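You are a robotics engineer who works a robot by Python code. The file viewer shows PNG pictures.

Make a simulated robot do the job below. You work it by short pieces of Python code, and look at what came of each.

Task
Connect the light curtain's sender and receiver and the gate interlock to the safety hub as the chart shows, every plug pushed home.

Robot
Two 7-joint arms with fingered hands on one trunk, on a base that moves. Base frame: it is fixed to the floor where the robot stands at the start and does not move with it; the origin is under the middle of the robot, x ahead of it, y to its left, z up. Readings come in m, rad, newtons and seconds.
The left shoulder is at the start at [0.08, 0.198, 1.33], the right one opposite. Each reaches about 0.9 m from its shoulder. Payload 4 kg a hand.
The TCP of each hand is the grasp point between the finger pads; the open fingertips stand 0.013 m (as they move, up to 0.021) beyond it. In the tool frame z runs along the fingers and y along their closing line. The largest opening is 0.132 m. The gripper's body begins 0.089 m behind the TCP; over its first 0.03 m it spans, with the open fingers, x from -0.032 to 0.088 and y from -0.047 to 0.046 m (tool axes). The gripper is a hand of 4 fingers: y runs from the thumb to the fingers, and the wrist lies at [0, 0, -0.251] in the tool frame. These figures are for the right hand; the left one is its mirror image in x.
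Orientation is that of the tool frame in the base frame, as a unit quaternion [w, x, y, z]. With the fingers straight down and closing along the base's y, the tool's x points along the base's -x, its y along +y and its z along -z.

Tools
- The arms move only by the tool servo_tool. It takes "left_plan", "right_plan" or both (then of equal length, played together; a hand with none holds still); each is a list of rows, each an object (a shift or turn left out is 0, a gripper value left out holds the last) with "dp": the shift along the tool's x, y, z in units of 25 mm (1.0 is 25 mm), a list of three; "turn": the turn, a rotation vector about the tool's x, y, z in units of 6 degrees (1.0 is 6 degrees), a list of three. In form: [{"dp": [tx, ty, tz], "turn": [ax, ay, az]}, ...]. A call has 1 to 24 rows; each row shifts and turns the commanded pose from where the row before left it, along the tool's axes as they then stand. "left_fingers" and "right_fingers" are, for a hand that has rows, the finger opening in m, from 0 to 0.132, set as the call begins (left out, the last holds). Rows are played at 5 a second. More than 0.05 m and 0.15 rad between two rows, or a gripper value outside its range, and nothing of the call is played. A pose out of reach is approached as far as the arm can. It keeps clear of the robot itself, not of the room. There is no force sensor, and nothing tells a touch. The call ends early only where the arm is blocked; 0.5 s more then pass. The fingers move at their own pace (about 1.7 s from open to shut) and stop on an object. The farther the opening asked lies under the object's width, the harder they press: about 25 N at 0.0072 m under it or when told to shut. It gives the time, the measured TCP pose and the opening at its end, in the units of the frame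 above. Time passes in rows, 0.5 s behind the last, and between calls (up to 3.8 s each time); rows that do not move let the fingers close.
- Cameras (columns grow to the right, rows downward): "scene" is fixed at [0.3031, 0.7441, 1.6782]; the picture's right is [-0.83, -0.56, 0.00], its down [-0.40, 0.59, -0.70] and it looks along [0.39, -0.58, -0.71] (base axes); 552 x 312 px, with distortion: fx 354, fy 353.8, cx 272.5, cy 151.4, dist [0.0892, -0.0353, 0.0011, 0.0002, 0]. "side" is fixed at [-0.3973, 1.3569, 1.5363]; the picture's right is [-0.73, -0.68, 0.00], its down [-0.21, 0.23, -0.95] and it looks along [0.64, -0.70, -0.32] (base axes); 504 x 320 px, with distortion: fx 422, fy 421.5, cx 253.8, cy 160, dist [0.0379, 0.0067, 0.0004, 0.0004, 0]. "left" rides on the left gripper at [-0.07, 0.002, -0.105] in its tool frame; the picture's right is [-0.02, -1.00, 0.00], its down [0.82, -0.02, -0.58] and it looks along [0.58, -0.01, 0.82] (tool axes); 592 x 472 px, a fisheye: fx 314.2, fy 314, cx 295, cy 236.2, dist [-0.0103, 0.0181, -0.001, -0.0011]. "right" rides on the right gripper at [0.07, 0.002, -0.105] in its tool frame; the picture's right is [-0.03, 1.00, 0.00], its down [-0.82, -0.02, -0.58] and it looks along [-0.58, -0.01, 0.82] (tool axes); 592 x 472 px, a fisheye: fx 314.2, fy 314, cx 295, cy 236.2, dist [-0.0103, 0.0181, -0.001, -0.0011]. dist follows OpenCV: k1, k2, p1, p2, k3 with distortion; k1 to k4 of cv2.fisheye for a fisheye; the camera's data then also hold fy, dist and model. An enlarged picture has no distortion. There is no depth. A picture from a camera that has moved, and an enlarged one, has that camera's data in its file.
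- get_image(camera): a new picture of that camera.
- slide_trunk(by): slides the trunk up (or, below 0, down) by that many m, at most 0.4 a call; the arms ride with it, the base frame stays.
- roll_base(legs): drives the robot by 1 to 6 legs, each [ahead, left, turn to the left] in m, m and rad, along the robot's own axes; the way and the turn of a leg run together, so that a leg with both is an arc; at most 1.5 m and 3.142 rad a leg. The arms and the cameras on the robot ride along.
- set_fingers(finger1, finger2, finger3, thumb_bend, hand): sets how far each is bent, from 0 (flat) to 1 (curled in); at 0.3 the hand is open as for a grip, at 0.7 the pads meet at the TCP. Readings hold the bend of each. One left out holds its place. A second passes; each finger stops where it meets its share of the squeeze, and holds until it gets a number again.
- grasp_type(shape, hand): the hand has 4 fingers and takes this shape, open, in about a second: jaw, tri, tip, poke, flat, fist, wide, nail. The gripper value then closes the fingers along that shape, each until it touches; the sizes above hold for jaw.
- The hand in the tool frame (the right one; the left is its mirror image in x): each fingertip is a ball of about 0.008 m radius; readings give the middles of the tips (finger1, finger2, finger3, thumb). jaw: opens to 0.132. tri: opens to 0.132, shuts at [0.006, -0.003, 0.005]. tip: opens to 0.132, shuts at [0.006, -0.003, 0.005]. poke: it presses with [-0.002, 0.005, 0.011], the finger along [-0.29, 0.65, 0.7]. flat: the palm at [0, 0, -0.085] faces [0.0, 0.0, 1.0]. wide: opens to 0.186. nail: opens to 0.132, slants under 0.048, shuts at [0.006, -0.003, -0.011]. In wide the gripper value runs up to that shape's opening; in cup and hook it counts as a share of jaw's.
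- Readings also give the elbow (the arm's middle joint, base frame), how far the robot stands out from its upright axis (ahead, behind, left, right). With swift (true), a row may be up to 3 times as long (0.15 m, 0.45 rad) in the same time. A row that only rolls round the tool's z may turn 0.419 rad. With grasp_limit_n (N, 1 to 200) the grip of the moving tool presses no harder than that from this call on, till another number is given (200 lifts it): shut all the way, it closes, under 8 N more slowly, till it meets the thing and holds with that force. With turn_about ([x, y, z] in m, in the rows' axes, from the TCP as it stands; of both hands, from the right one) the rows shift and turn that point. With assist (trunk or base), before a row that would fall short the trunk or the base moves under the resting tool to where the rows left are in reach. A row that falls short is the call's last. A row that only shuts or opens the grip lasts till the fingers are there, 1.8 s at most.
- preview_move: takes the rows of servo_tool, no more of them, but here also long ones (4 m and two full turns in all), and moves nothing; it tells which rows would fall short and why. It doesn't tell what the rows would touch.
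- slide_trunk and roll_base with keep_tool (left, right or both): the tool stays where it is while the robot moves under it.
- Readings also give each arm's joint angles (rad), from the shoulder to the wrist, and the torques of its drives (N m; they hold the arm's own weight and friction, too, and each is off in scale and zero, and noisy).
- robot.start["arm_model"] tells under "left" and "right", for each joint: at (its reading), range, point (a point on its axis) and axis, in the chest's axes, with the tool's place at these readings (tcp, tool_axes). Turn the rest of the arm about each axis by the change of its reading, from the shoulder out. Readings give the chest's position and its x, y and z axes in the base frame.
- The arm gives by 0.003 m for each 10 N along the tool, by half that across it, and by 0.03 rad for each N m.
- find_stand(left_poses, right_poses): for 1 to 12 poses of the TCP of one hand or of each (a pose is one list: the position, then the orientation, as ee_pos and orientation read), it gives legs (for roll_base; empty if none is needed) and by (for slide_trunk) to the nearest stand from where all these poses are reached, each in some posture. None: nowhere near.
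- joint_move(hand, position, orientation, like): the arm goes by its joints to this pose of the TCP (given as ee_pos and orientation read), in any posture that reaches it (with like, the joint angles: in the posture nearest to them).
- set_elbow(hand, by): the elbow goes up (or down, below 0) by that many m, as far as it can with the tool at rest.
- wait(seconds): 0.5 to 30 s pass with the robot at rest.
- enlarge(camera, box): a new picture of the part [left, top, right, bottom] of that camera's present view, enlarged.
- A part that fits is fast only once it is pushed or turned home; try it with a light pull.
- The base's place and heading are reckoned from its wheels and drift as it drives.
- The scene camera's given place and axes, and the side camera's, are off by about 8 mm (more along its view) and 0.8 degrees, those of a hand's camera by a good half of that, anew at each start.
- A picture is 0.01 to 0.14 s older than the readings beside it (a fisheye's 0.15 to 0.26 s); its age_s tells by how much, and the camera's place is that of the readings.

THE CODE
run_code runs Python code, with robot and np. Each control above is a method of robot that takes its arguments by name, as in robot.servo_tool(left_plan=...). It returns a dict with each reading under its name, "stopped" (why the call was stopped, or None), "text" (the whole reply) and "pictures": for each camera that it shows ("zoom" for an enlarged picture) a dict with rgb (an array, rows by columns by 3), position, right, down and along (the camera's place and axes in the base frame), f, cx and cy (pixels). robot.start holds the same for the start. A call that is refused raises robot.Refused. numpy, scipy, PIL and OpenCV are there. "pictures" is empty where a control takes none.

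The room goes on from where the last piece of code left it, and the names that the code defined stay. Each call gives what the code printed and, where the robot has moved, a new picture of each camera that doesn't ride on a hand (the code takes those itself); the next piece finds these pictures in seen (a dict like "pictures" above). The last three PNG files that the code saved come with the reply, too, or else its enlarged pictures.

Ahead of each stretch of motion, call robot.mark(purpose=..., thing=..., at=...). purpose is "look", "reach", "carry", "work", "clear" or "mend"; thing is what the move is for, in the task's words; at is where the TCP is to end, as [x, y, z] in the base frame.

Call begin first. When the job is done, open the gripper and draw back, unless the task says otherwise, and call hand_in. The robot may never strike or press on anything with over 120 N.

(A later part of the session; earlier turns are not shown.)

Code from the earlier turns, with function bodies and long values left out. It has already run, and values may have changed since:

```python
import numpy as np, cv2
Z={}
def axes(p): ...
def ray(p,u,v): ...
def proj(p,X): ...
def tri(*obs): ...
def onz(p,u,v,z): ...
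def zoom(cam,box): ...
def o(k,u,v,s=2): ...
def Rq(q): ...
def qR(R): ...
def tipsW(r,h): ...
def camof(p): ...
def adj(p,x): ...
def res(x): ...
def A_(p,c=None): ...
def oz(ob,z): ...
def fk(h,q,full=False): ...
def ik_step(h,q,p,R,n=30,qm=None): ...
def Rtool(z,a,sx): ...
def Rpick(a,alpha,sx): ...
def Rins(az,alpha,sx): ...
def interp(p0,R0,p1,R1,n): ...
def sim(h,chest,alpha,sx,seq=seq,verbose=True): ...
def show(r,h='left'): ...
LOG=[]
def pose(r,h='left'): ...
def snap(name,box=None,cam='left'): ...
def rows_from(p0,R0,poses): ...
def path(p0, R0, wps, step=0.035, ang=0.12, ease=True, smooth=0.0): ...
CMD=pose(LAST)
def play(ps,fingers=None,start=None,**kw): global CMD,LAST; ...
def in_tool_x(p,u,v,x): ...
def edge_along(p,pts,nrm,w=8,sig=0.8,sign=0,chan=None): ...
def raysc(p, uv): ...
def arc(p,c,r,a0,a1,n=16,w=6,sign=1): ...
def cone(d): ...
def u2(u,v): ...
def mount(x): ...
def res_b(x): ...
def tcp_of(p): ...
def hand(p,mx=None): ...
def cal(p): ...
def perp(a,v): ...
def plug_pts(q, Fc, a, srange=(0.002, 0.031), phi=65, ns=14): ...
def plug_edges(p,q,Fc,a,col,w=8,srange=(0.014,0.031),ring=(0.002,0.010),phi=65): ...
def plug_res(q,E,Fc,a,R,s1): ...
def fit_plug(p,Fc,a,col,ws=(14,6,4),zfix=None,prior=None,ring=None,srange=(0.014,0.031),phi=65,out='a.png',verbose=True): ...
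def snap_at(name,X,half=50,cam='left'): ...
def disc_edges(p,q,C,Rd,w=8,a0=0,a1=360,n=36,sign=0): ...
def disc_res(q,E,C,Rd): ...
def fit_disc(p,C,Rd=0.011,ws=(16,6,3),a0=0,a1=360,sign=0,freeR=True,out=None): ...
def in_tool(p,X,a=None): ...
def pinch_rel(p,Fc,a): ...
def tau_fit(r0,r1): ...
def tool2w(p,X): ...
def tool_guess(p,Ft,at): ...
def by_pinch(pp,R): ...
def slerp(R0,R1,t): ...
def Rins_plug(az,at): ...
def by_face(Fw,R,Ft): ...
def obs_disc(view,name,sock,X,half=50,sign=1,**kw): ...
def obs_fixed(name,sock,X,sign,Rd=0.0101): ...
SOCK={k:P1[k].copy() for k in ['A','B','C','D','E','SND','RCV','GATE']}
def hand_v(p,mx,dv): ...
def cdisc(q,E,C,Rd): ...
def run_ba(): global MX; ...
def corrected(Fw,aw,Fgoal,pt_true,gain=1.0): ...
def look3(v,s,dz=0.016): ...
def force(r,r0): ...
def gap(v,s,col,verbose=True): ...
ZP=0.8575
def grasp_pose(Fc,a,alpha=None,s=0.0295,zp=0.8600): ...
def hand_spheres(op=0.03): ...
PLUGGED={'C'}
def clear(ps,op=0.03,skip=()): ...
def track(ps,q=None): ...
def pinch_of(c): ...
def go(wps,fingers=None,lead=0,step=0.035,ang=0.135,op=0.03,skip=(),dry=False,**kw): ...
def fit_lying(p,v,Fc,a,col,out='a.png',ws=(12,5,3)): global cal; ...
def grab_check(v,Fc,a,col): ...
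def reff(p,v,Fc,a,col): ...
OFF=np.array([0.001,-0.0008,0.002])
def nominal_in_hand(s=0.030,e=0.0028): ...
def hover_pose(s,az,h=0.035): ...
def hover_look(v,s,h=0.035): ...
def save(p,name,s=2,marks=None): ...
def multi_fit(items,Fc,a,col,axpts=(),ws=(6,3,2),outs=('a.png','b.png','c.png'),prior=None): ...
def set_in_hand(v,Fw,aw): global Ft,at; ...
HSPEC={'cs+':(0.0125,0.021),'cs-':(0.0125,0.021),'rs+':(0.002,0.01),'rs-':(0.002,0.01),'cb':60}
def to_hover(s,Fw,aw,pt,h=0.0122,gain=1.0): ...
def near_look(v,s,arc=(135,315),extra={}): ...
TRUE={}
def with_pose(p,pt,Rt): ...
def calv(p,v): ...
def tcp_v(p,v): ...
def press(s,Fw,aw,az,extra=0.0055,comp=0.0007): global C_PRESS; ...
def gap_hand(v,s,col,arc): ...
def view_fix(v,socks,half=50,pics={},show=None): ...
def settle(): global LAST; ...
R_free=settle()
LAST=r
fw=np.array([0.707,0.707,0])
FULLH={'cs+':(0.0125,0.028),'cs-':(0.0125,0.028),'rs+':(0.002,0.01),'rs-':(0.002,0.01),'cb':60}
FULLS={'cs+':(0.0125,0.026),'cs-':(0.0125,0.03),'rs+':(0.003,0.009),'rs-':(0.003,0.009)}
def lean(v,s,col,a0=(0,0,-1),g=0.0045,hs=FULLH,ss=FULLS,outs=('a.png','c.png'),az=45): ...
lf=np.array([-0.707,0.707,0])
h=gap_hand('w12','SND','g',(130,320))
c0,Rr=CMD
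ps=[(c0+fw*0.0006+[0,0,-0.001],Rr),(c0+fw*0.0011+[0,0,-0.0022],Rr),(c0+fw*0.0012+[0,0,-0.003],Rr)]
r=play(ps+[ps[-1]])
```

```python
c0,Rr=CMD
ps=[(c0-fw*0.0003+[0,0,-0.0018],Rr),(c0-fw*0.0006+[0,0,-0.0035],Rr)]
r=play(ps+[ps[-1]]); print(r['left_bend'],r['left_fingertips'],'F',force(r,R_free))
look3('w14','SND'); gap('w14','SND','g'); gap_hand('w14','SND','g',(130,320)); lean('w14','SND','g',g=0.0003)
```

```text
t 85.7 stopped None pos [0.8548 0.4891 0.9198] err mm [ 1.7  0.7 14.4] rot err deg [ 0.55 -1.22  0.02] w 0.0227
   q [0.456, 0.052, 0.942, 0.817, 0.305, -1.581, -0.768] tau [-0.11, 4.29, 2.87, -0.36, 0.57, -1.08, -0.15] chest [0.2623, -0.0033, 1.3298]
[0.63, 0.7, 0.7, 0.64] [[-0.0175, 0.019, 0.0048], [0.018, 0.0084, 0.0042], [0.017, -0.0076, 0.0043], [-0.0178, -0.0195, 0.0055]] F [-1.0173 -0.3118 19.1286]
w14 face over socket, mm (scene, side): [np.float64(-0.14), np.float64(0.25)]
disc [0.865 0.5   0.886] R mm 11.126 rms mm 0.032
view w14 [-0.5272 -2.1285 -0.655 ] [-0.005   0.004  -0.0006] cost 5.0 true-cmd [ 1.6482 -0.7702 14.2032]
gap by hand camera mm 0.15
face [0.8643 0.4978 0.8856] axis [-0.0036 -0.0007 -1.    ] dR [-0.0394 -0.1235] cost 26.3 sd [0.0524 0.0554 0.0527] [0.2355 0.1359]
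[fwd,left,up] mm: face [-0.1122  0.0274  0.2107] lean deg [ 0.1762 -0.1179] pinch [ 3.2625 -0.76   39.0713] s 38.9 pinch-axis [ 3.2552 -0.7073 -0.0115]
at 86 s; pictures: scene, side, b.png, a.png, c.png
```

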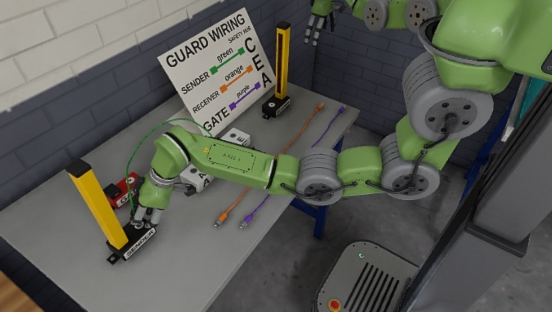

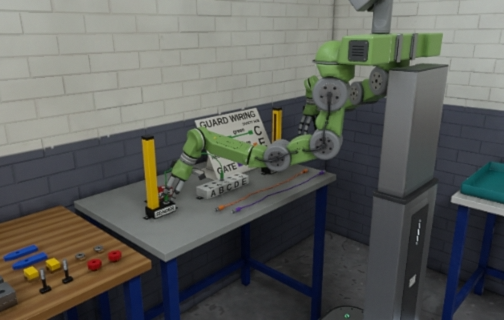

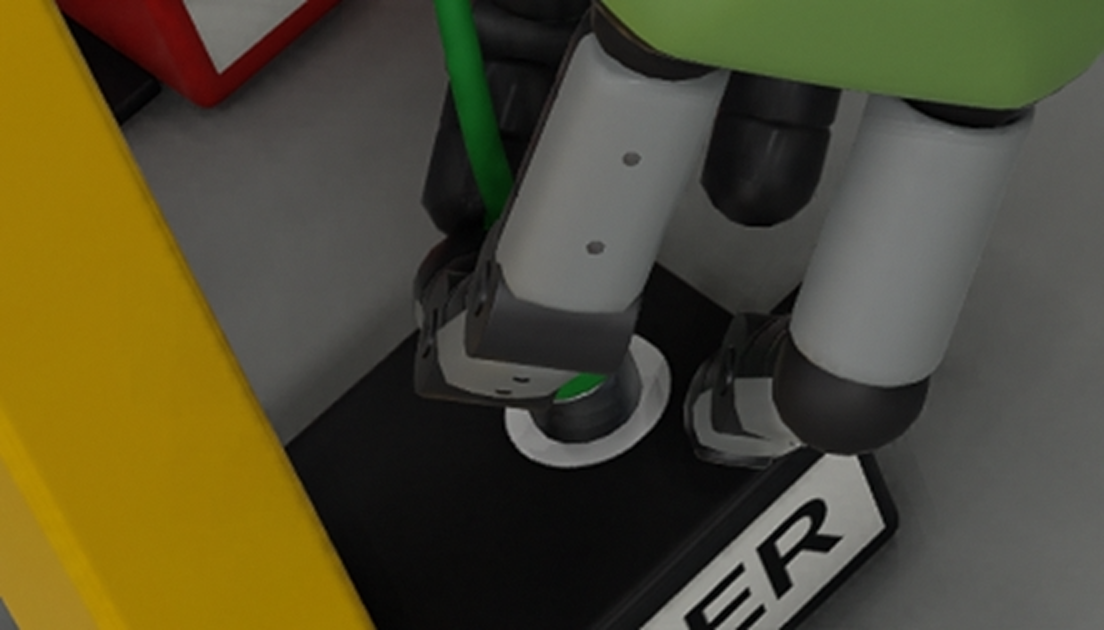

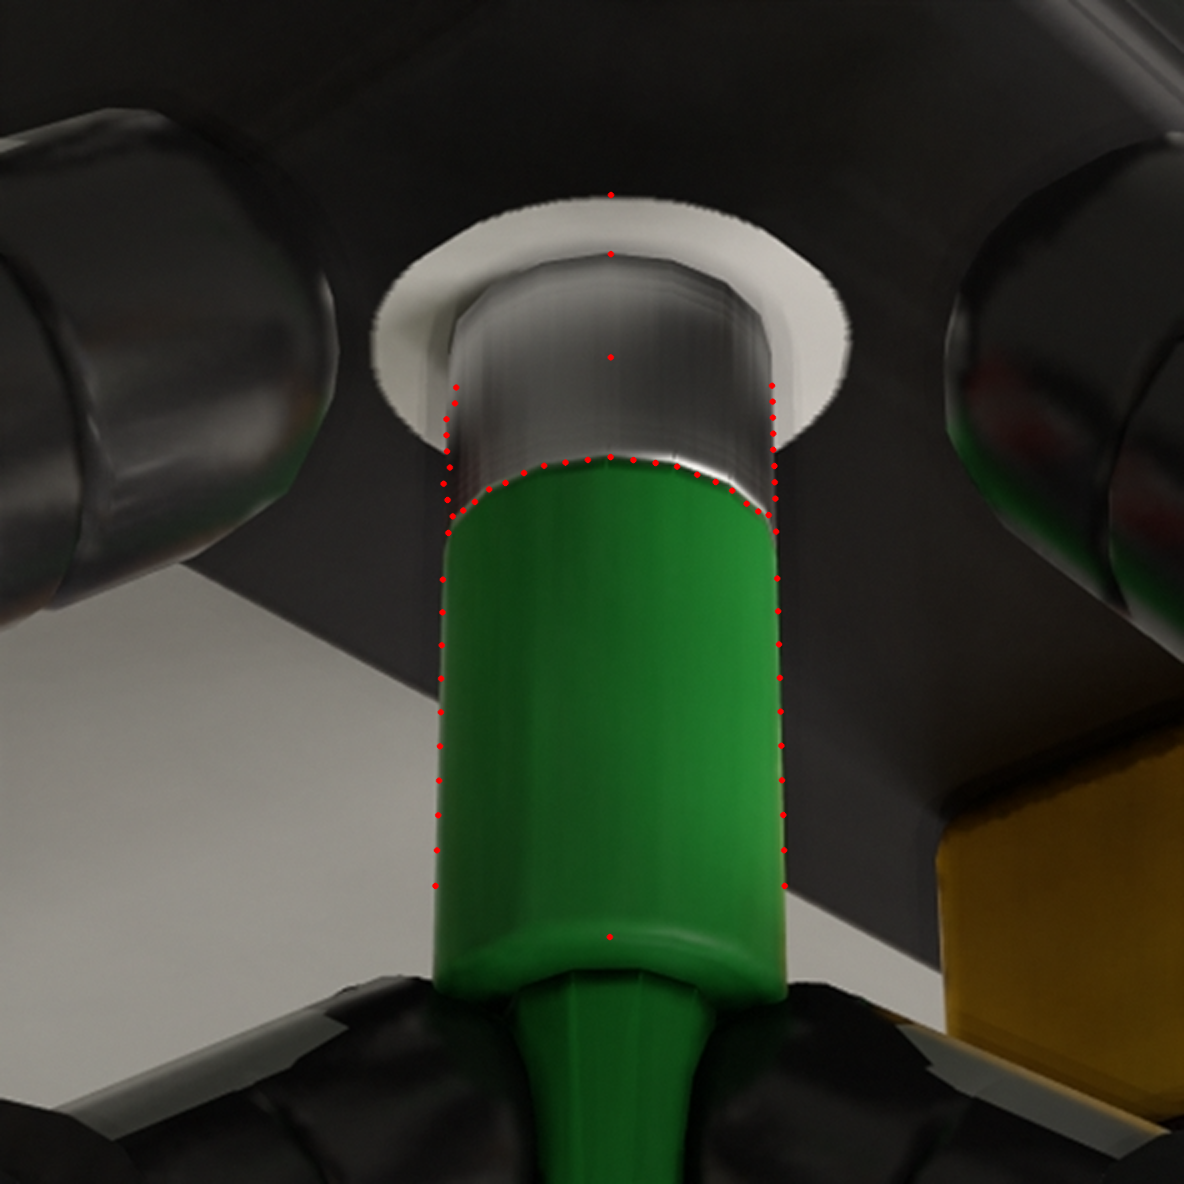

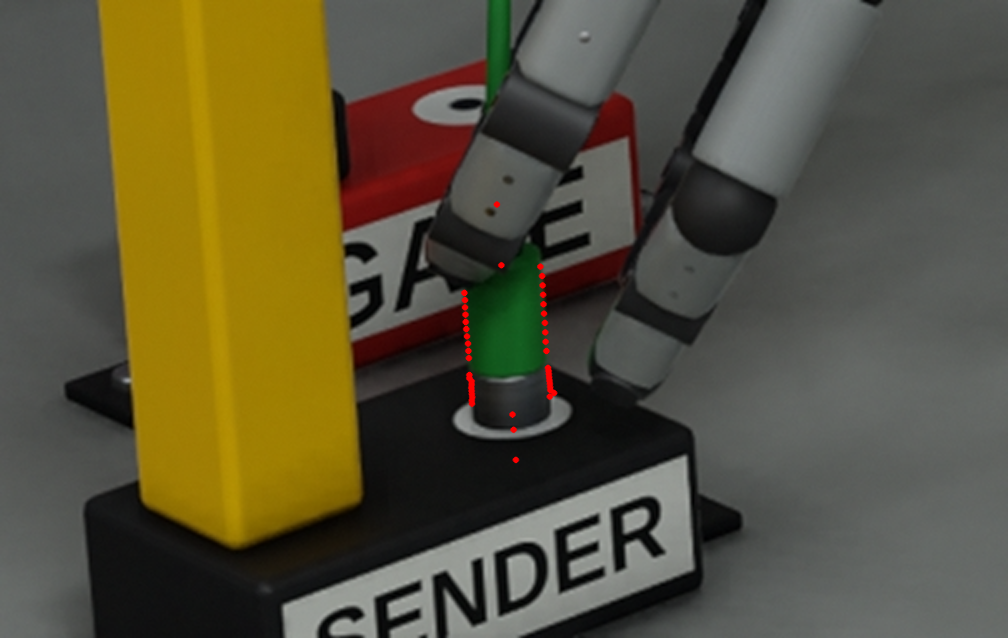

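```python
robot.mark(purpose='work',thing='light pull on the green plug in the sender',at=(CMD[0]+[0,0,0.009]).tolist())
c0,Rr=CMD
r=play([(c0+[0,0,0.006],Rr),(c0-fw*0.001+[0,0,0.012],Rr)])
g=c0-fw*0.0023+[0,0,0.0046]
r=play([CMD,(c0-fw*0.002+[0,0,0.009],Rr),(g,Rr)],fingers=0.023)
R_free=r
LAST=robot.set_fingers(finger2=0.72,finger3=0.72,hand='left'); print(LAST['left_bend'],LAST['left_fingertips'],(np.array(LAST['left_ee_pos'])-CMD[0])*1e3)
r=play([(g+[0,0,0.0015],Rr),(g+[0,0,0.003],Rr)]); print('F',force(r,R_free))
look3('w15','SND'); gap('w15','SND','g'); gap_hand('w15','SND','g',(130,320)); lean('w15','SND','g',g=0.0003,hs=HSPEC)
```

```text
t 86.4 stopped None pos [0.8539 0.4877 0.9202] err mm [1.5 0.  2.8] rot err deg [ 0.11 -0.38 -0.1 ] w 0.0227
   q [0.457, 0.049, 0.958, 0.815, 0.323, -1.614, -0.763] tau [0.0, 15.84, 9.87, 5.51, 0.03, -0.35, -0.14] chest [0.264, -0.0019, 1.3305]
t 87.9 stopped None pos [0.8504 0.487  0.9124] err mm [-1.   0.3  2.4] rot err deg [ 0.08 -0.15  0.15] w 0.0213
   q [0.456, 0.044, 0.946, 0.812, 0.316, -1.599, -0.764] tau [0.44, 18.89, 11.58, 7.86, -0.32, 0.33, -0.14] chest [0.2641, -0.0026, 1.3297]
[0.63, 0.67, 0.67, 0.64] [[-0.0175, 0.019, 0.0048], [0.0175, 0.0131, 0.0058], [0.0176, -0.0119, 0.0061], [-0.0178, -0.0195, 0.0055]] [-0.8374  0.166   2.0853]
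t 89.4 stopped None pos [0.8503 0.4871 0.9128] err mm [-1.1  0.4 -0.2] rot err deg [-0.23 -0.    0.08] w 0.0229
   q [0.457, 0.044, 0.949, 0.812, 0.321, -1.606, -0.763] tau [1.18, 21.54, 13.51, 9.19, -0.38, 0.32, -0.09] chest [0.2648, -0.0017, 1.3306]
F [ 1.7479  1.0925 -4.3557]
w15 face over socket, mm (scene, side): [np.float64(2.38), np.float64(0.3)]
disc [0.8639 0.4992 0.8856] R mm 11.126 rms mm 0.032
view w15 [ 0.4773 -1.3615 -0.1847] [-0.0057 -0.0012 -0.002 ] cost 4.5 true-cmd [-0.372  -1.137  -0.6198]
gap by hand camera mm -0.07
face [0.8642 0.4979 0.8858] axis [ 0.0216  0.0182 -0.9996] dR [-0.0539 -0.086 ] cost 43.5 sd [0.0595 0.0635 0.061 ] [0.3056 0.1827]
[fwd,left,up] mm: face [-0.0691  0.1135  0.335 ] lean deg [-1.6122  0.1395] pinch [ 0.534 -0.518 29.751] s 29.4 pinch-axis [ 1.4299 -0.703   0.042 ]
at 89 s; pictures: scene, side, b.png, a.png, c.png
```

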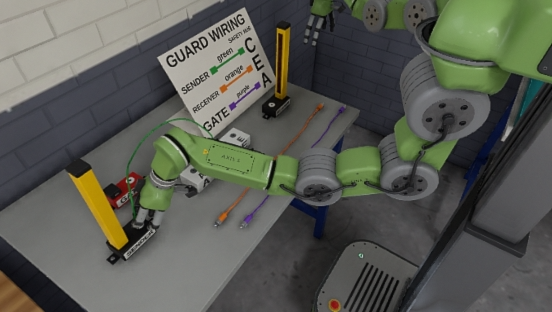

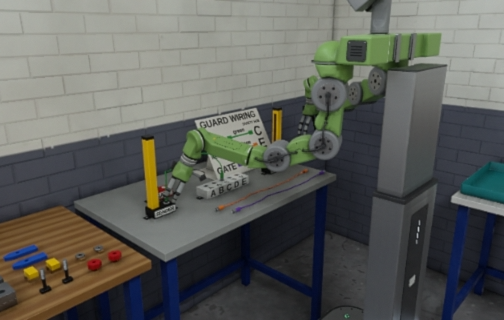

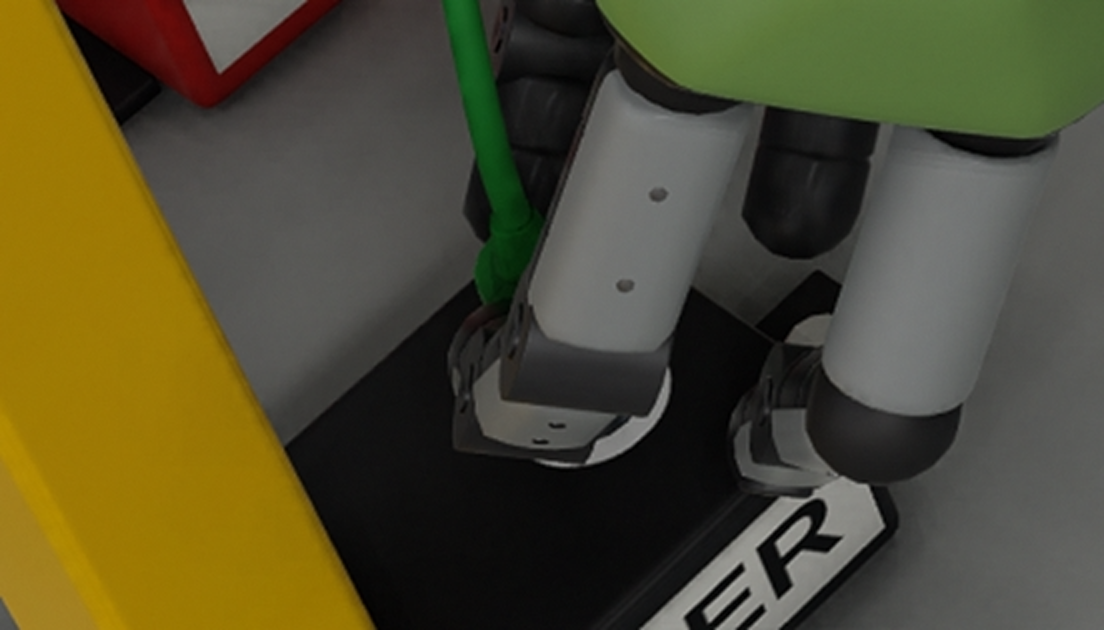

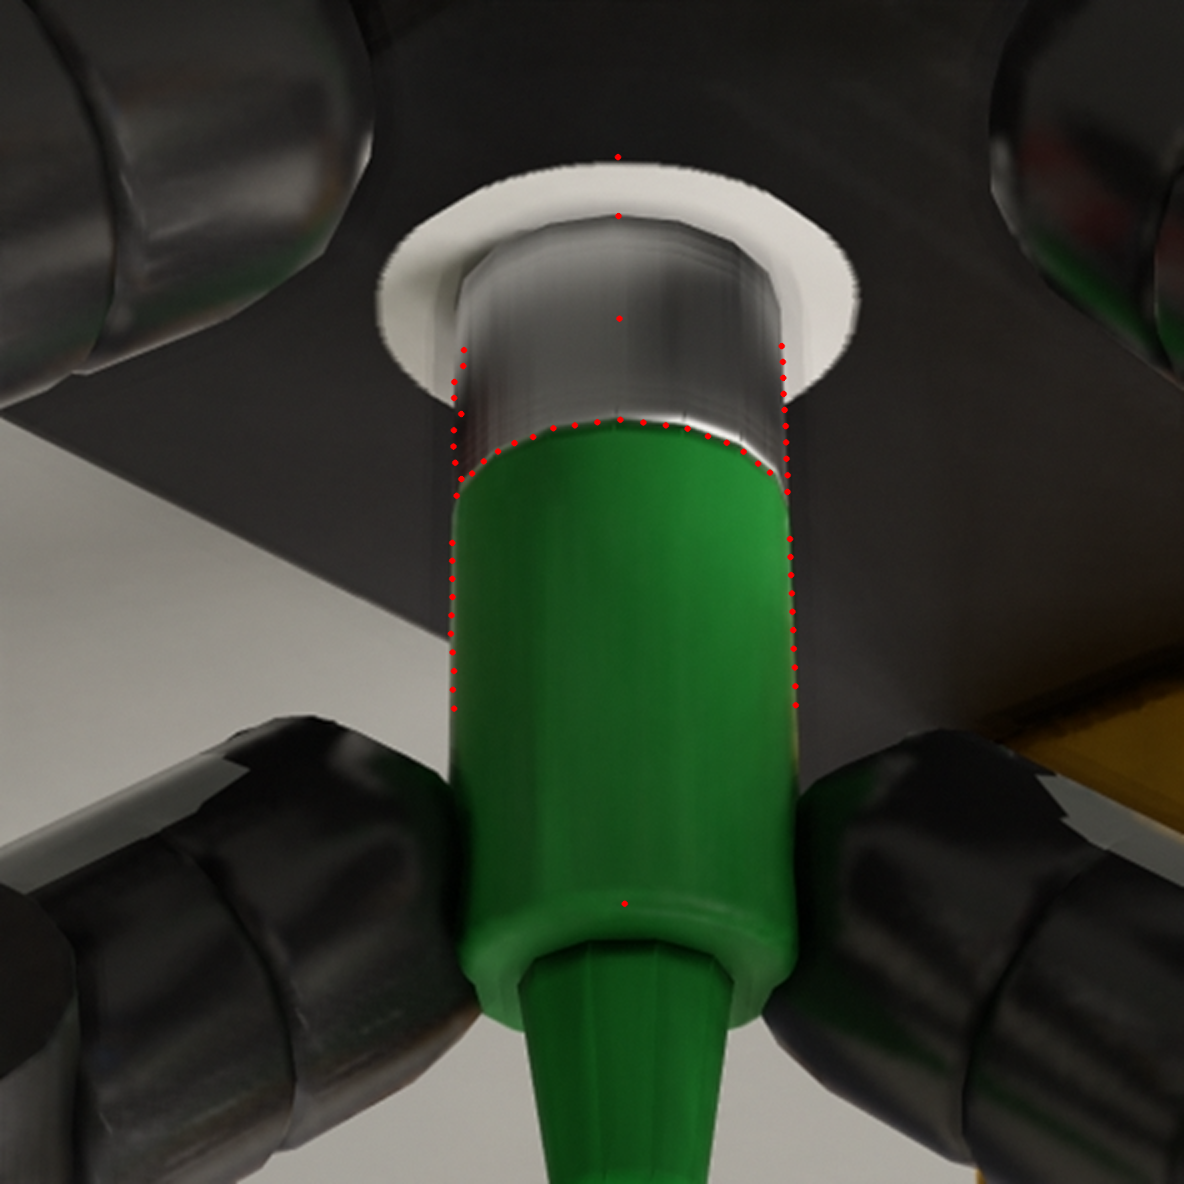

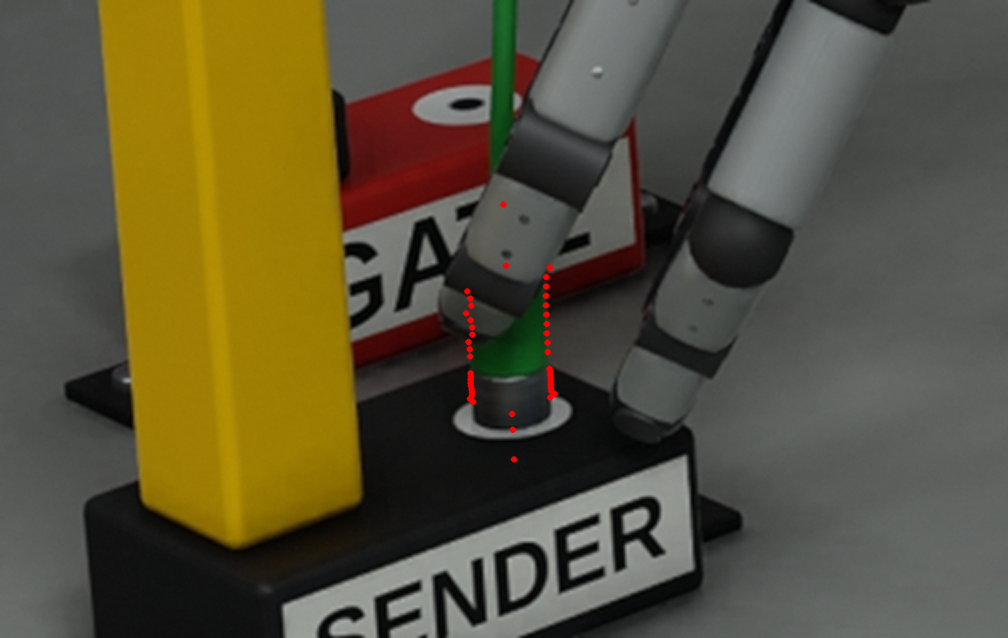

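```python
PLUGGED.add('SND')
p=snap_at('oR_sc',np.array([0.735,-0.23,ZP]),22,'scene'); F_oR,a_oR,_=fit_plug(p,[0.735,-0.247,ZP],[0,-1,0],'o',zfix=ZP,out='a.png')
p=snap_at('pR_sc',np.array([0.662,-0.263,ZP]),22,'scene'); F_pR,a_pR,_=fit_plug(p,[0.662,-0.28,ZP],[0,-1,0],'p',zfix=ZP,out='b.png')
p=snap('sc_all',[60,60,380,241],'scene'); save(p,'c.png')
```

```text
plug face [ 0.7351 -0.2447  0.8575] axis [ 0.0214 -0.9998  0.    ] rms mm 0.115
plug face [ 0.6613 -0.2778  0.8575] axis [-0.0014 -1.      0.    ] rms mm 0.137
at 89 s; pictures: a.png, b.png, c.png
```

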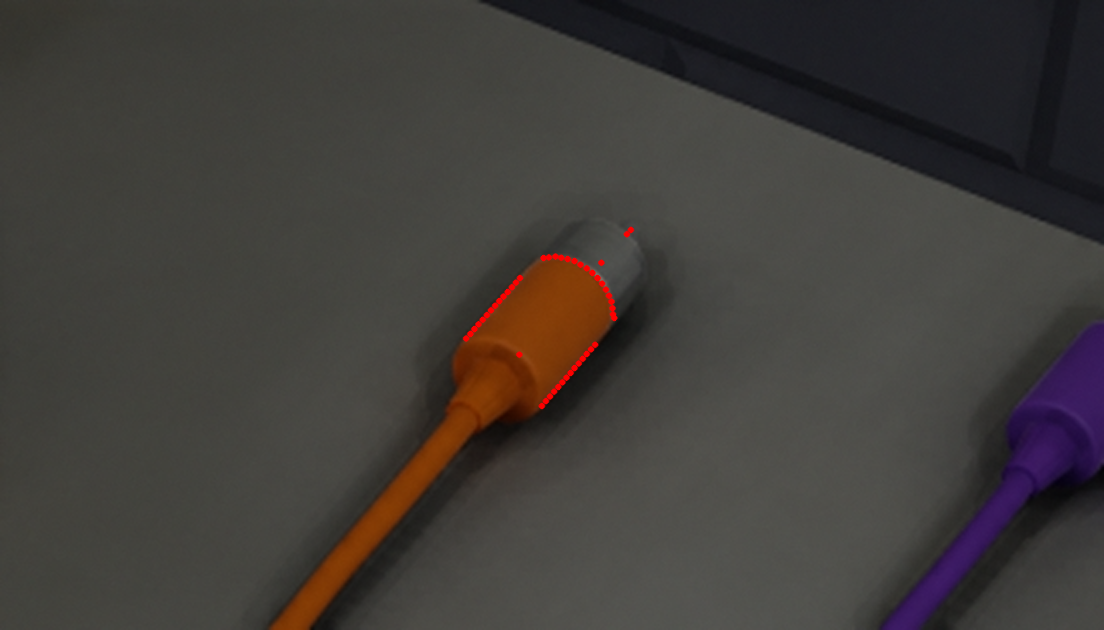

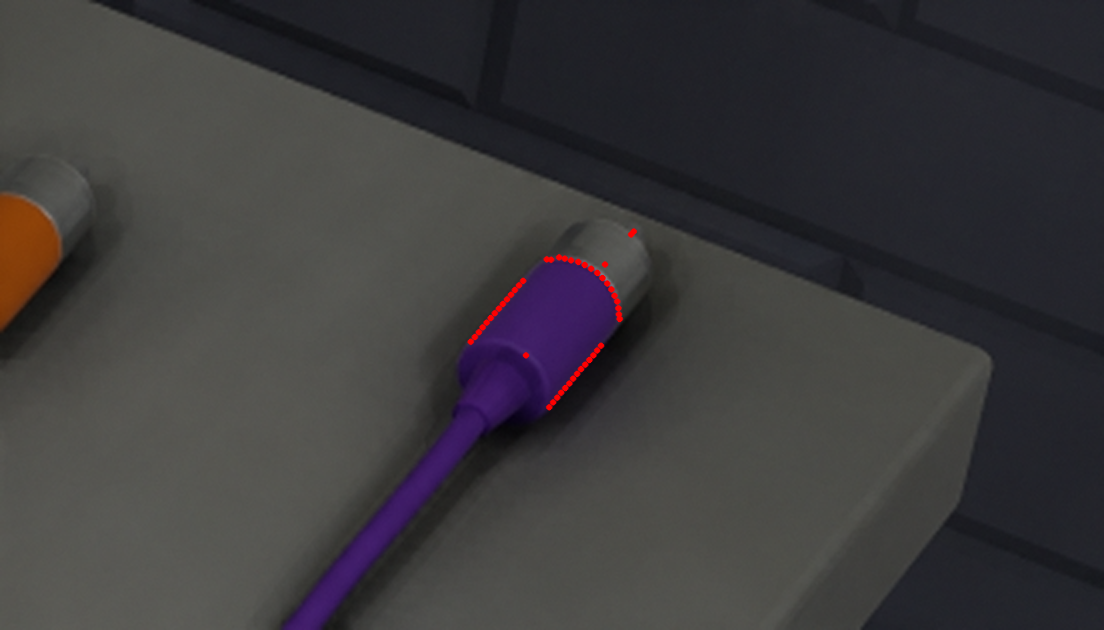

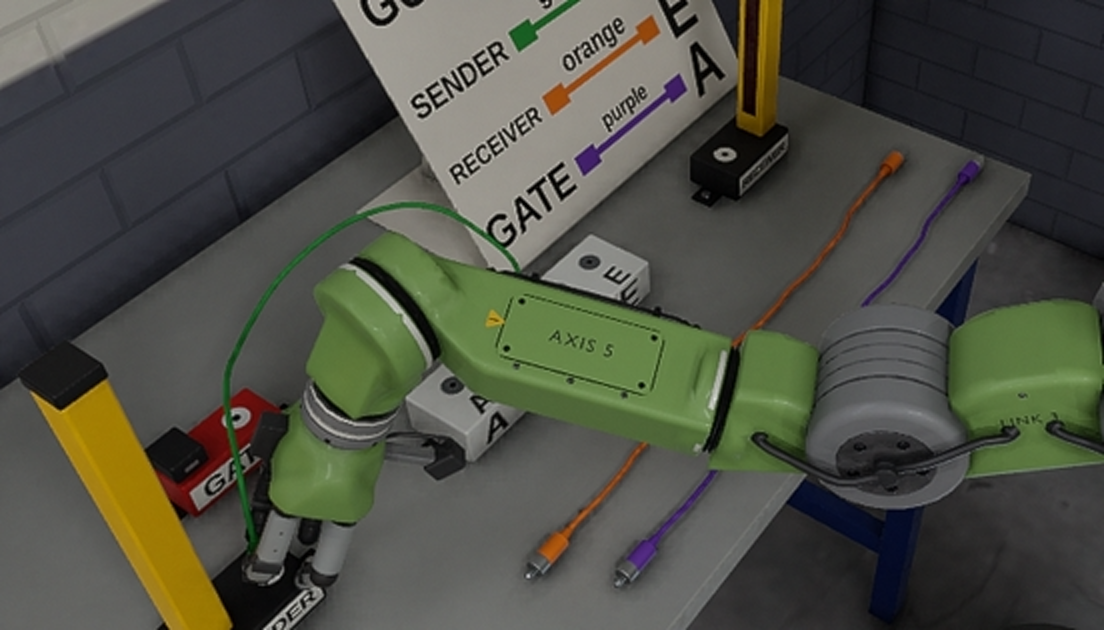

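```python
for i,(c,r) in enumerate(LOG):
    T=np.array(r['left_fingertips'])
    print(i,r['t'],np.round(c[0],3),'errz',round((r['left_ee_pos'][2]-c[0][2])*1e3,1),r['left_shape'],r['left_bend'],'far y',T[1,1],T[2,1],'z',T[1,2],T[2,2],'near',T[0,1],T[3,1],T[0,2])
```

```text
0 8.1 [0.805 0.015 0.947] errz 1.8 tip [0.58, 0.58, 0.58, 0.58] far y 0.0282 -0.0273 z 0.0047 0.0053 near 0.0281 -0.0284 0.0048
1 9.5 [ 0.803 -0.005  0.897] errz 1.4 tip [0.61, 0.61, 0.61, 0.6] far y 0.0218 -0.023 z 0.0054 0.0048 near 0.0224 -0.0226 0.0054
2 10.8 [ 0.802 -0.005  0.875] errz 2.9 tip [0.61, 0.61, 0.61, 0.6] far y 0.0218 -0.023 z 0.0054 0.0048 near 0.0224 -0.0226 0.0054
3 13.4 [ 0.802 -0.005  0.907] errz 0.2 fingers [0.61, 0.73, 0.6, 0.6] far y 0.0021 -0.0232 z 0.002 0.0073 near 0.0224 -0.0226 0.0054
4 14.9 [ 0.802 -0.005  0.878] errz 1.1 fingers [0.61, 0.73, 0.6, 0.6] far y 0.0021 -0.0232 z 0.002 0.0073 near 0.0224 -0.0226 0.0054
5 20.5 [ 0.802 -0.005  0.878] errz 1.2 tip [0.74, 0.7, 0.66, 0.66] far y 0.0081 -0.0159 z 0.0041 0.0051 near 0.0019 -0.0077 -0.0013
6 27.2 [ 0.786 -0.01   1.025] errz 0.3 fingers [0.62, 0.71, 0.66, 0.62] far y 0.0068 -0.0159 z 0.0035 0.0051 near 0.0202 -0.021 0.0047
7 31.0 [0.862 0.175 0.957] errz 2.0 fingers [0.62, 0.71, 0.66, 0.62] far y 0.0068 -0.0157 z 0.0035 0.0049 near 0.0202 -0.021 0.0047
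8 32.4 [0.861 0.179 0.922] errz 2.2 fingers [0.62, 0.71, 0.66, 0.62] far y 0.0068 -0.0157 z 0.0035 0.0049 near 0.0202 -0.021 0.0047
9 33.7 [0.862 0.179 0.914] errz 4.1 fingers [0.62, 0.71, 0.66, 0.62] far y 0.0068 -0.0146 z 0.0035 0.0048 near 0.0202 -0.021 0.0047
10 35.0 [0.862 0.179 0.906] errz 7.1 fingers [0.62, 0.71, 0.66, 0.62] far y 0.0068 -0.0146 z 0.0035 0.0048 near 0.0202 -0.021 0.0047
11 36.3 [0.859 0.179 0.902] errz 13.1 fingers [0.62, 0.71, 0.66, 0.63] far y 0.0068 -0.0146 z 0.0035 0.0048 near 0.0216 -0.0204 0.0053
12 37.4 [0.861 0.179 0.911] errz 4.4 fingers [0.62, 0.71, 0.66, 0.64] far y 0.0068 -0.0146 z 0.0035 0.0048 near 0.0216 -0.0197 0.0053
13 39.6 [0.86  0.179 0.905] errz 6.8 fingers [0.71, 0.71, 0.66, 0.72] far y 0.0068 -0.0146 z 0.0035 0.0048 near 0.0094 -0.0027 0.0028
14 40.2 [0.859 0.179 0.902] errz 9.6 fingers [0.71, 0.71, 0.66, 0.72] far y 0.0068 -0.0146 z 0.0035 0.0048 near 0.0094 -0.0027 0.0028
15 41.1 [0.861 0.179 0.909] errz 3.5 fingers [0.71, 0.71, 0.66, 0.72] far y 0.0068 -0.0146 z 0.0035 0.0048 near 0.008 -0.0027 0.0019
16 43.6 [0.862 0.185 0.916] errz 3.0 fingers [0.71, 0.61, 0.61, 0.72] far y 0.0233 -0.0232 z 0.0044 0.0053 near 0.008 -0.0027 0.0019
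17 45.6 [0.86  0.185 0.909] errz 6.4 fingers [0.71, 0.67, 0.67, 0.72] far y 0.0125 -0.013 z 0.0048 0.0064 near 0.008 -0.0027 0.0019
18 46.2 [0.861 0.186 0.907] errz 7.9 fingers [0.71, 0.67, 0.67, 0.72] far y 0.0125 -0.013 z 0.0048 0.0064 near 0.008 -0.0027 0.0019
19 47.0 [0.86  0.186 0.903] errz 7.4 fingers [0.71, 0.67, 0.67, 0.72] far y 0.0125 -0.012 z 0.0048 0.0056 near 0.008 -0.0027 0.0019
20 47.8 [0.862 0.186 0.911] errz 2.0 fingers [0.71, 0.67, 0.67, 0.72] far y 0.0138 -0.012 z 0.0056 0.0056 near 0.008 -0.0027 0.0019
21 48.4 [0.862 0.186 0.914] errz -0.5 fingers [0.71, 0.67, 0.67, 0.72] far y 0.0138 -0.012 z 0.0056 0.0056 near 0.008 -0.0027 0.0019
22 50.7 [0.846 0.17  0.942] errz 1.7 tip [0.61, 0.61, 0.61, 0.61] far y 0.0236 -0.0229 z 0.0054 0.0056 near 0.0226 -0.0232 0.0049
23 55.5 [0.811 0.455 0.906] errz -0.8 tip [0.61, 0.61, 0.61, 0.6] far y 0.0236 -0.0229 z 0.0054 0.0056 near 0.0226 -0.0232 0.0049
24 56.7 [0.811 0.455 0.878] errz 1.6 tip [0.61, 0.61, 0.61, 0.6] far y 0.0236 -0.0229 z 0.0054 0.0056 near 0.0226 -0.0232 0.0049
25 57.3 [0.811 0.455 0.876] errz 1.6 tip [0.61, 0.61, 0.61, 0.6] far y 0.0236 -0.0229 z 0.0054 0.0056 near 0.0226 -0.0232 0.0049
26 62.8 [0.882 0.431 1.022] errz 2.5 fingers [0.61, 0.67, 0.66, 0.6] far y 0.0133 -0.0133 z 0.0058 0.0064 near 0.0226 -0.0232 0.0049
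27 65.5 [0.848 0.484 0.95 ] errz 1.5 fingers [0.61, 0.67, 0.66, 0.6] far y 0.0133 -0.0133 z 0.0058 0.0064 near 0.0226 -0.0232 0.0049
28 67.6 [0.849 0.484 0.921] errz 1.3 fingers [0.61, 0.67, 0.66, 0.6] far y 0.0133 -0.0133 z 0.0058 0.0064 near 0.0226 -0.0232 0.0049
29 69.9 [0.848 0.483 0.904] errz 6.1 fingers [0.61, 0.68, 0.67, 0.6] far y 0.012 -0.0133 z 0.0051 0.0064 near 0.0226 -0.0232 0.0049
30 70.7 [0.848 0.483 0.908] errz 2.9 fingers [0.61, 0.68, 0.67, 0.6] far y 0.012 -0.0133 z 0.0051 0.0064 near 0.0226 -0.0232 0.0049
31 72.4 [0.85  0.486 0.916] errz 1.0 fingers [0.61, 0.62, 0.62, 0.6] far y 0.0207 -0.0218 z 0.0054 0.0045 near 0.0226 -0.0232 0.0049
32 73.4 [0.852 0.488 0.914] errz 2.2 fingers [0.61, 0.62, 0.62, 0.6] far y 0.0207 -0.0218 z 0.0054 0.0045 near 0.0226 -0.0232 0.0049
33 74.7 [0.852 0.488 0.914] errz 3.6 tip [0.68, 0.66, 0.66, 0.68] far y 0.0142 -0.0141 z 0.0055 0.0061 near 0.0111 -0.0125 0.0045
34 76.2 [0.851 0.486 0.904] errz 4.6 tip [0.68, 0.67, 0.67, 0.68] far y 0.0127 -0.0124 z 0.0054 0.0062 near 0.0111 -0.0125 0.0045
35 78.4 [0.852 0.487 0.926] errz 2.3 tip [0.63, 0.64, 0.63, 0.64] far y 0.0191 -0.0195 z 0.005 0.0051 near 0.019 -0.0195 0.0048
36 79.5 [0.851 0.485 0.926] errz 2.1 tip [0.63, 0.64, 0.63, 0.64] far y 0.0191 -0.0195 z 0.005 0.0051 near 0.019 -0.0195 0.0048
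37 82.1 [0.851 0.485 0.914] errz 10.6 fingers [0.63, 0.7, 0.7, 0.64] far y 0.0093 -0.009 z 0.0043 0.0038 near 0.019 -0.0195 0.0048
38 83.5 [0.853 0.488 0.912] errz 8.2 fingers [0.63, 0.7, 0.7, 0.64] far y 0.0084 -0.009 z 0.0042 0.0038 near 0.019 -0.0195 0.0048
39 85.0 [0.853 0.489 0.909] errz 11.3 fingers [0.63, 0.7, 0.7, 0.64] far y 0.0084 -0.0076 z 0.0042 0.0043 near 0.019 -0.0195 0.0048
40 85.7 [0.853 0.488 0.905] errz 14.4 fingers [0.63, 0.7, 0.7, 0.64] far y 0.0084 -0.0076 z 0.0042 0.0043 near 0.019 -0.0195 0.0048
41 86.4 [0.852 0.488 0.917] errz 2.8 fingers [0.63, 0.7, 0.7, 0.64] far y 0.0084 -0.0076 z 0.0042 0.0043 near 0.019 -0.0195 0.0048
42 87.9 [0.851 0.487 0.91 ] errz 2.4 tip [0.63, 0.63, 0.63, 0.64] far y 0.0198 -0.0186 z 0.0054 0.0047 near 0.019 -0.0195 0.0048
43 89.4 [0.851 0.487 0.913] errz -0.2 fingers [0.63, 0.66, 0.67, 0.64] far y 0.0145 -0.0119 z 0.0063 0.0061 near 0.019 -0.0195 0.0048
at 89 s; pictures: none, as the robot has not moved
```

```python
def hand_spheres(op=0.03):
    ops=op if isinstance(op,tuple) else (op,op); S_=[]
    for x,o_ in ((0.018,ops[0]),(-0.018,ops[1])):
        yt=o_/2+0.008
        for sg in (1,-1):
            chain=np.array([[x,sg*yt,0.005],[x,sg*(yt+0.0155),-0.009],[x,sg*(0.0465+0.5*(yt-0.028)),-0.043],[x,sg*0.028,-0.088]]); rr=[0.0095,0.0105,0.0115,0.012]
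            for i in range(3):
                for t in np.linspace(0,1,4): S_.append(np.r_[chain[i]+(chain[i+1]-chain[i])*t,rr[i]+(rr[i+1]-rr[i])*t])
    for x in (-0.017,0.017):
        for y in (-0.03,0,0.03):
            for z in (-0.104,-0.12): S_.append([x,y,z,0.018])
    for z in (-0.15,-0.18): S_.append([0,0,z,0.036])
    for z in (-0.215,-0.25): S_.append([0,0,z,0.055])
    S_+=[[0.038,0,-0.108,0.012],[0.038,0,-0.128,0.012],[-0.072,0.003,-0.108,0.02],[-0.05,0,-0.118,0.012]]
    return np.array(S_)
def sight(q,pose_,X,op):
    ch=np.array(LAST['chest position']); pts=fk('left',q,True)[2]+ch
    HS=hand_spheres(op); S=[np.r_[pose_[0]+pose_[1]@h[:3],h[3]] for h in HS]
    for a_,b_,r_ in ((pts[1],pts[3],0.075),(pts[3],pts[5],0.058)):
        for t in np.linspace(0,1,12): S.append(np.r_[a_+(b_-a_)*t,r_])
    S=np.array(S); out={}
    for cam,o_ in (('scene',[0.3031,0.7441,1.6782]),('side',[-0.3973,1.3569,1.5363])):
        d=np.array(o_)-X; d/=np.linalg.norm(d); v=S[:,:3]-X; t=np.maximum(v@d,0); dist=np.linalg.norm(v-t[:,None]*d,axis=1)-S[:,3]
        out[cam]=(round(dist.min()*1e3,1),int(dist.argmin()))
    return out
G=grasp_pose(F_oR,a_oR); Ft0,at0=nominal_in_hand()
Rr=CMD[1]; w1=(CMD[0]-0.035*Rr[:,2],Rr)
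pre=(G[0]+[0,0,0.03]-OFF,G[1])
w2=(np.array([0.775,0.39,0.99]),slerp(Rr,G[1],0.2)); w3=(np.array([0.74,-0.12,0.965]),slerp(Rr,G[1],0.95))
ps=path(*CMD,[w1,w2,w3,pre],step=0.042,ang=0.135); print(len(ps),clear(ps)); q1,*rest=track(ps+[G]); print(q1,rest)
for az in (-10,-20,-30,-40):
    R=Rins_plug(az,at0); home=(SOCK['RCV']-R@Ft0,R)
    up=(G[0]+[0,0,0.05],G[1]); mid=(np.array([0.78,-0.14,0.99]),slerp(G[1],R,0.6)); hov=(home[0]+[0,0,0.035],R)
    ps2=path(*G,[up,mid,hov,home],step=0.035,ang=0.135); q2,*rest=track(ps2,q1)
    print(az,len(ps2),q2,rest,clear(ps2,(0.012,0.07)),clear([home],(0.03,0.07)))
    for h in (0.002,0.012,0.02): print('   ',h,sight(q2,home,SOCK['RCV']+[0,0,h],(0.012,0.07)))
print([j['range'] for j in robot.start['arm_model']['left']['joints']] if 'joints' in robot.start['arm_model']['left'] else robot.start['arm_model']['left'])
```

```text
20 {'table': (np.float64(28.5), 19, [0.018, 0.023, 0.005]), 'snd': (np.float64(28.7), 0, [-0.018, -0.023, 0.005]), 'sndpost': (np.float64(23.7), 0, [0.018, -0.028, 0.0]), 'plugSND': (np.float64(5.3), 0, [0.018, 0.023, 0.005])}
[-0.4496 -0.0165  0.7013  0.7667  1.4998 -1.2905  0.4559] [np.float64(0.0), array([0.46, 0.14, 1.06]), array([0.73, 0.01, 0.98])]
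-10 21 [-0.6099  0.1587  0.7803  0.8932  0.3494 -1.727  -0.6177] [np.float64(0.0), array([0.49, 0.09, 1.1 ]), array([ 0.74, -0.08,  1.14])] {'table': (np.float64(18.9), 0, [0.018, 0.014, 0.005]), 'rcv': (np.float64(9.4), 20, [-0.018, 0.043, 0.005]), 'rcvpost': (np.float64(3.3), 17, [0.018, 0.033, -0.02])} {'rcv': (np.float64(9.4), 0, [-0.018, 0.043, 0.005]), 'rcvpost': (np.float64(-1.9), 0, [0.018, 0.04, -0.02])}
    0.002 {'scene': (np.float64(-7.1), 43), 'side': (np.float64(2.7), 36)}
    0.012 {'scene': (np.float64(-0.6), 43), 'side': (np.float64(4.2), 42)}
    0.02 {'scene': (np.float64(-1.8), 12), 'side': (np.float64(0.3), 42)}
-20 22 [-0.5664  0.1317  0.7808  0.9354  0.4302 -1.7096 -0.8377] [np.float64(0.0), array([0.49, 0.1 , 1.09]), array([ 0.75, -0.06,  1.14])] {'table': (np.float64(18.8), 0, [0.018, 0.014, 0.005]), 'rcv': (np.float64(13.3), 21, [-0.018, 0.043, 0.005]), 'rcvpost': (np.float64(7.0), 18, [0.018, 0.03, -0.009])} {'rcv': (np.float64(13.3), 0, [-0.018, 0.043, 0.005]), 'rcvpost': (np.float64(2.6), 0, [0.018, 0.038, -0.009])}
    0.002 {'scene': (np.float64(-3.6), 45), 'side': (np.float64(11.3), 36)}
    0.012 {'scene': (np.float64(-10.8), 45), 'side': (np.float64(8.4), 12)}
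    0.02 {'scene': (np.float64(-6.6), 45), 'side': (np.float64(3.2), 12)}
-30 22 [-0.5203  0.1297  0.7627  0.9657  0.5242 -1.7104 -1.0516] [np.float64(0.0), array([0.49, 0.11, 1.09]), array([ 0.76, -0.04,  1.14])] {'table': (np.float64(19.6), 0, [0.018, 0.014, 0.005]), 'rcv': (np.float64(16.6), 21, [-0.018, 0.043, 0.005]), 'rcvpost': (np.float64(10.9), 17, [0.018, 0.03, -0.009])} {'rcv': (np.float64(16.6), 0, [-0.018, 0.043, 0.005]), 'rcvpost': (np.float64(9.0), 0, [0.018, 0.038, -0.009])}
    0.002 {'scene': (np.float64(4.0), 45), 'side': (np.float64(17.7), 12)}
    0.012 {'scene': (np.float64(-0.4), 46), 'side': (np.float64(9.8), 12)}
    0.02 {'scene': (np.float64(-6.0), 46), 'side': (np.float64(4.8), 12)}
-40 23 [-0.4742  0.1476  0.74    0.9717  0.6241 -1.7255 -1.2582] [np.float64(0.0), array([0.5 , 0.12, 1.09]), array([ 0.77, -0.02,  1.14])] {'table': (np.float64(19.4), 0, [0.018, 0.014, 0.005]), 'rcv': (np.float64(18.7), 22, [-0.018, 0.043, 0.005]), 'rcvpost': (np.float64(14.7), 18, [0.018, 0.024, -0.004])} {'rcv': (np.float64(18.7), 0, [-0.018, 0.043, 0.005]), 'rcvpost': (np.float64(15.8), 0, [0.018, 0.038, -0.009])}
    0.002 {'scene': (np.float64(12.5), 12), 'side': (np.float64(18.8), 12)}
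    0.012 {'scene': (np.float64(6.8), 12), 'side': (np.float64(11.0), 12)}
    0.02 {'scene': (np.float64(3.7), 12), 'side': (np.float64(6.1), 12)}
{'at': [0.52308, -0.68452, 1.66312, 1.05139, 1.18839, -2.74453, 2.23577], 'range': [[-1.8675, 1.8675], [-1.15192, 2.16421], [-0.45379, 1.65806], [0.03491, 2.56563], [-2.86234, 2.86234], [-2.86234, 2.86234], [-3.00197, 3.00197]], 'point': [[0.0764, 0.1984, 0.1003], [0.0767, 0.1983, 0.0002], [-0.015, 0.1452, -0.1301], [0.1233, 0.2248, -0.1936], [0.2129, 0.2765, -0.1824], [0.3738, 0.3695, -0.0901], [0.3741, 0.3695, -0.1601]], 'axis': [[-0.0025, 0.0006, 1.0], [0.4996, -0.8663, 0.0018], [0.4996, -0.8663, 0.0018], [0.4996, -0.8663, 0.0018], [-0.7754, -0.4481, -0.445], [-0.5367, -0.6815, 0.4975], [-0.0045, -0.0004, 1.0]], 'slides': [False, False, False, False, False, False, False], 'tcp': [0.3749, 0.3696, -0.3415], 'tool_axes': [[-1.0, 0.0004, -0.0045], [0.0004, 1.0, 0.0004], [0.0045, 0.0004, -1.0]]}
at 89 s; pictures: none, as the robot has not moved
```

```python
robot.mark(purpose='clear',thing='green plug in the sender',at=w1[0].tolist())
ps=[CMD]+path(*CMD,[w1,w2,w3,pre],step=0.042,ang=0.135)
pv=robot.preview_move(left_plan=rows_from(*CMD,ps)); print(pv['text'][:200])
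assert 'every row is in reach' in pv['text']
robot.mark(purpose='reach',thing='orange cable, plug for the receiver',at=pre[0].tolist())
r=play(ps,fingers=0.03); settle(); print(LAST['left_bend'],LAST['left_fingertips'])
p=snap_at('oR1',F_oR-0.015*a_oR,60); F1,a1,_=fit_plug(p,F_oR,a_oR,'o',ws=(25,10,5,3),zfix=ZP,ring=(0.002,0.01),out='a.png'); print('scene said',F_oR,a_oR)
print('cam tcp - reading',(tcp_of(p)[0]-pose(LAST)[0])*1e3,'reading-cmd',(pose(LAST)[0]-CMD[0])*1e3)
save(snap('x'),'b.png',s=1)
look=snap_at('SNDf_si',SOCK['SND']+[0,0,0.02],25,'side'); snap_at('SNDf_sc',SOCK['SND']+[0,0,0.02],30,'scene'); gap('SNDf','SND','g'); save(look,'c.png',s=1)
```

```text
every row is in reach
left fingertips at the last pose, as now bent (base frame): [[0.754, -0.229, 0.922], [0.749, -0.215, 0.889], [0.723, -0.216, 0.889], [0.716, -0.231, 0.922]]
t 95.1 stopped None pos [ 0.7349 -0.2164  0.9066] err mm [1.4 1.1 0.2] rot err deg [ 0.37 -0.29 -0.18] w 0.0287
   q [-0.443, -0.136, 0.998, 0.618, 1.489, -1.309, 0.482] tau [0.55, 15.58, 11.25, 7.61, 0.66, 0.36, -0.07] chest [0.2636, -0.0042, 1.3279]
[0.61, 0.61, 0.61, 0.61] [[-0.0183, 0.0228, 0.005], [0.0179, 0.023, 0.0061], [0.0182, -0.0226, 0.0062], [-0.0182, -0.0228, 0.0061]]
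plug face [ 0.7348 -0.2465  0.8575] axis [ 0.0243 -0.9997  0.0001] rms mm 0.053
scene said [ 0.7351 -0.2447  0.8575] [ 0.0214 -0.9998  0.    ]
cam tcp - reading [-0.2763 -1.5489  0.1454] reading-cmd [1.5509 0.9964 0.1734]
SNDf face over socket, mm (scene, side): [np.float64(-0.28), np.float64(0.22)]
at 96 s; pictures: scene, side, a.png, b.png, c.png
```

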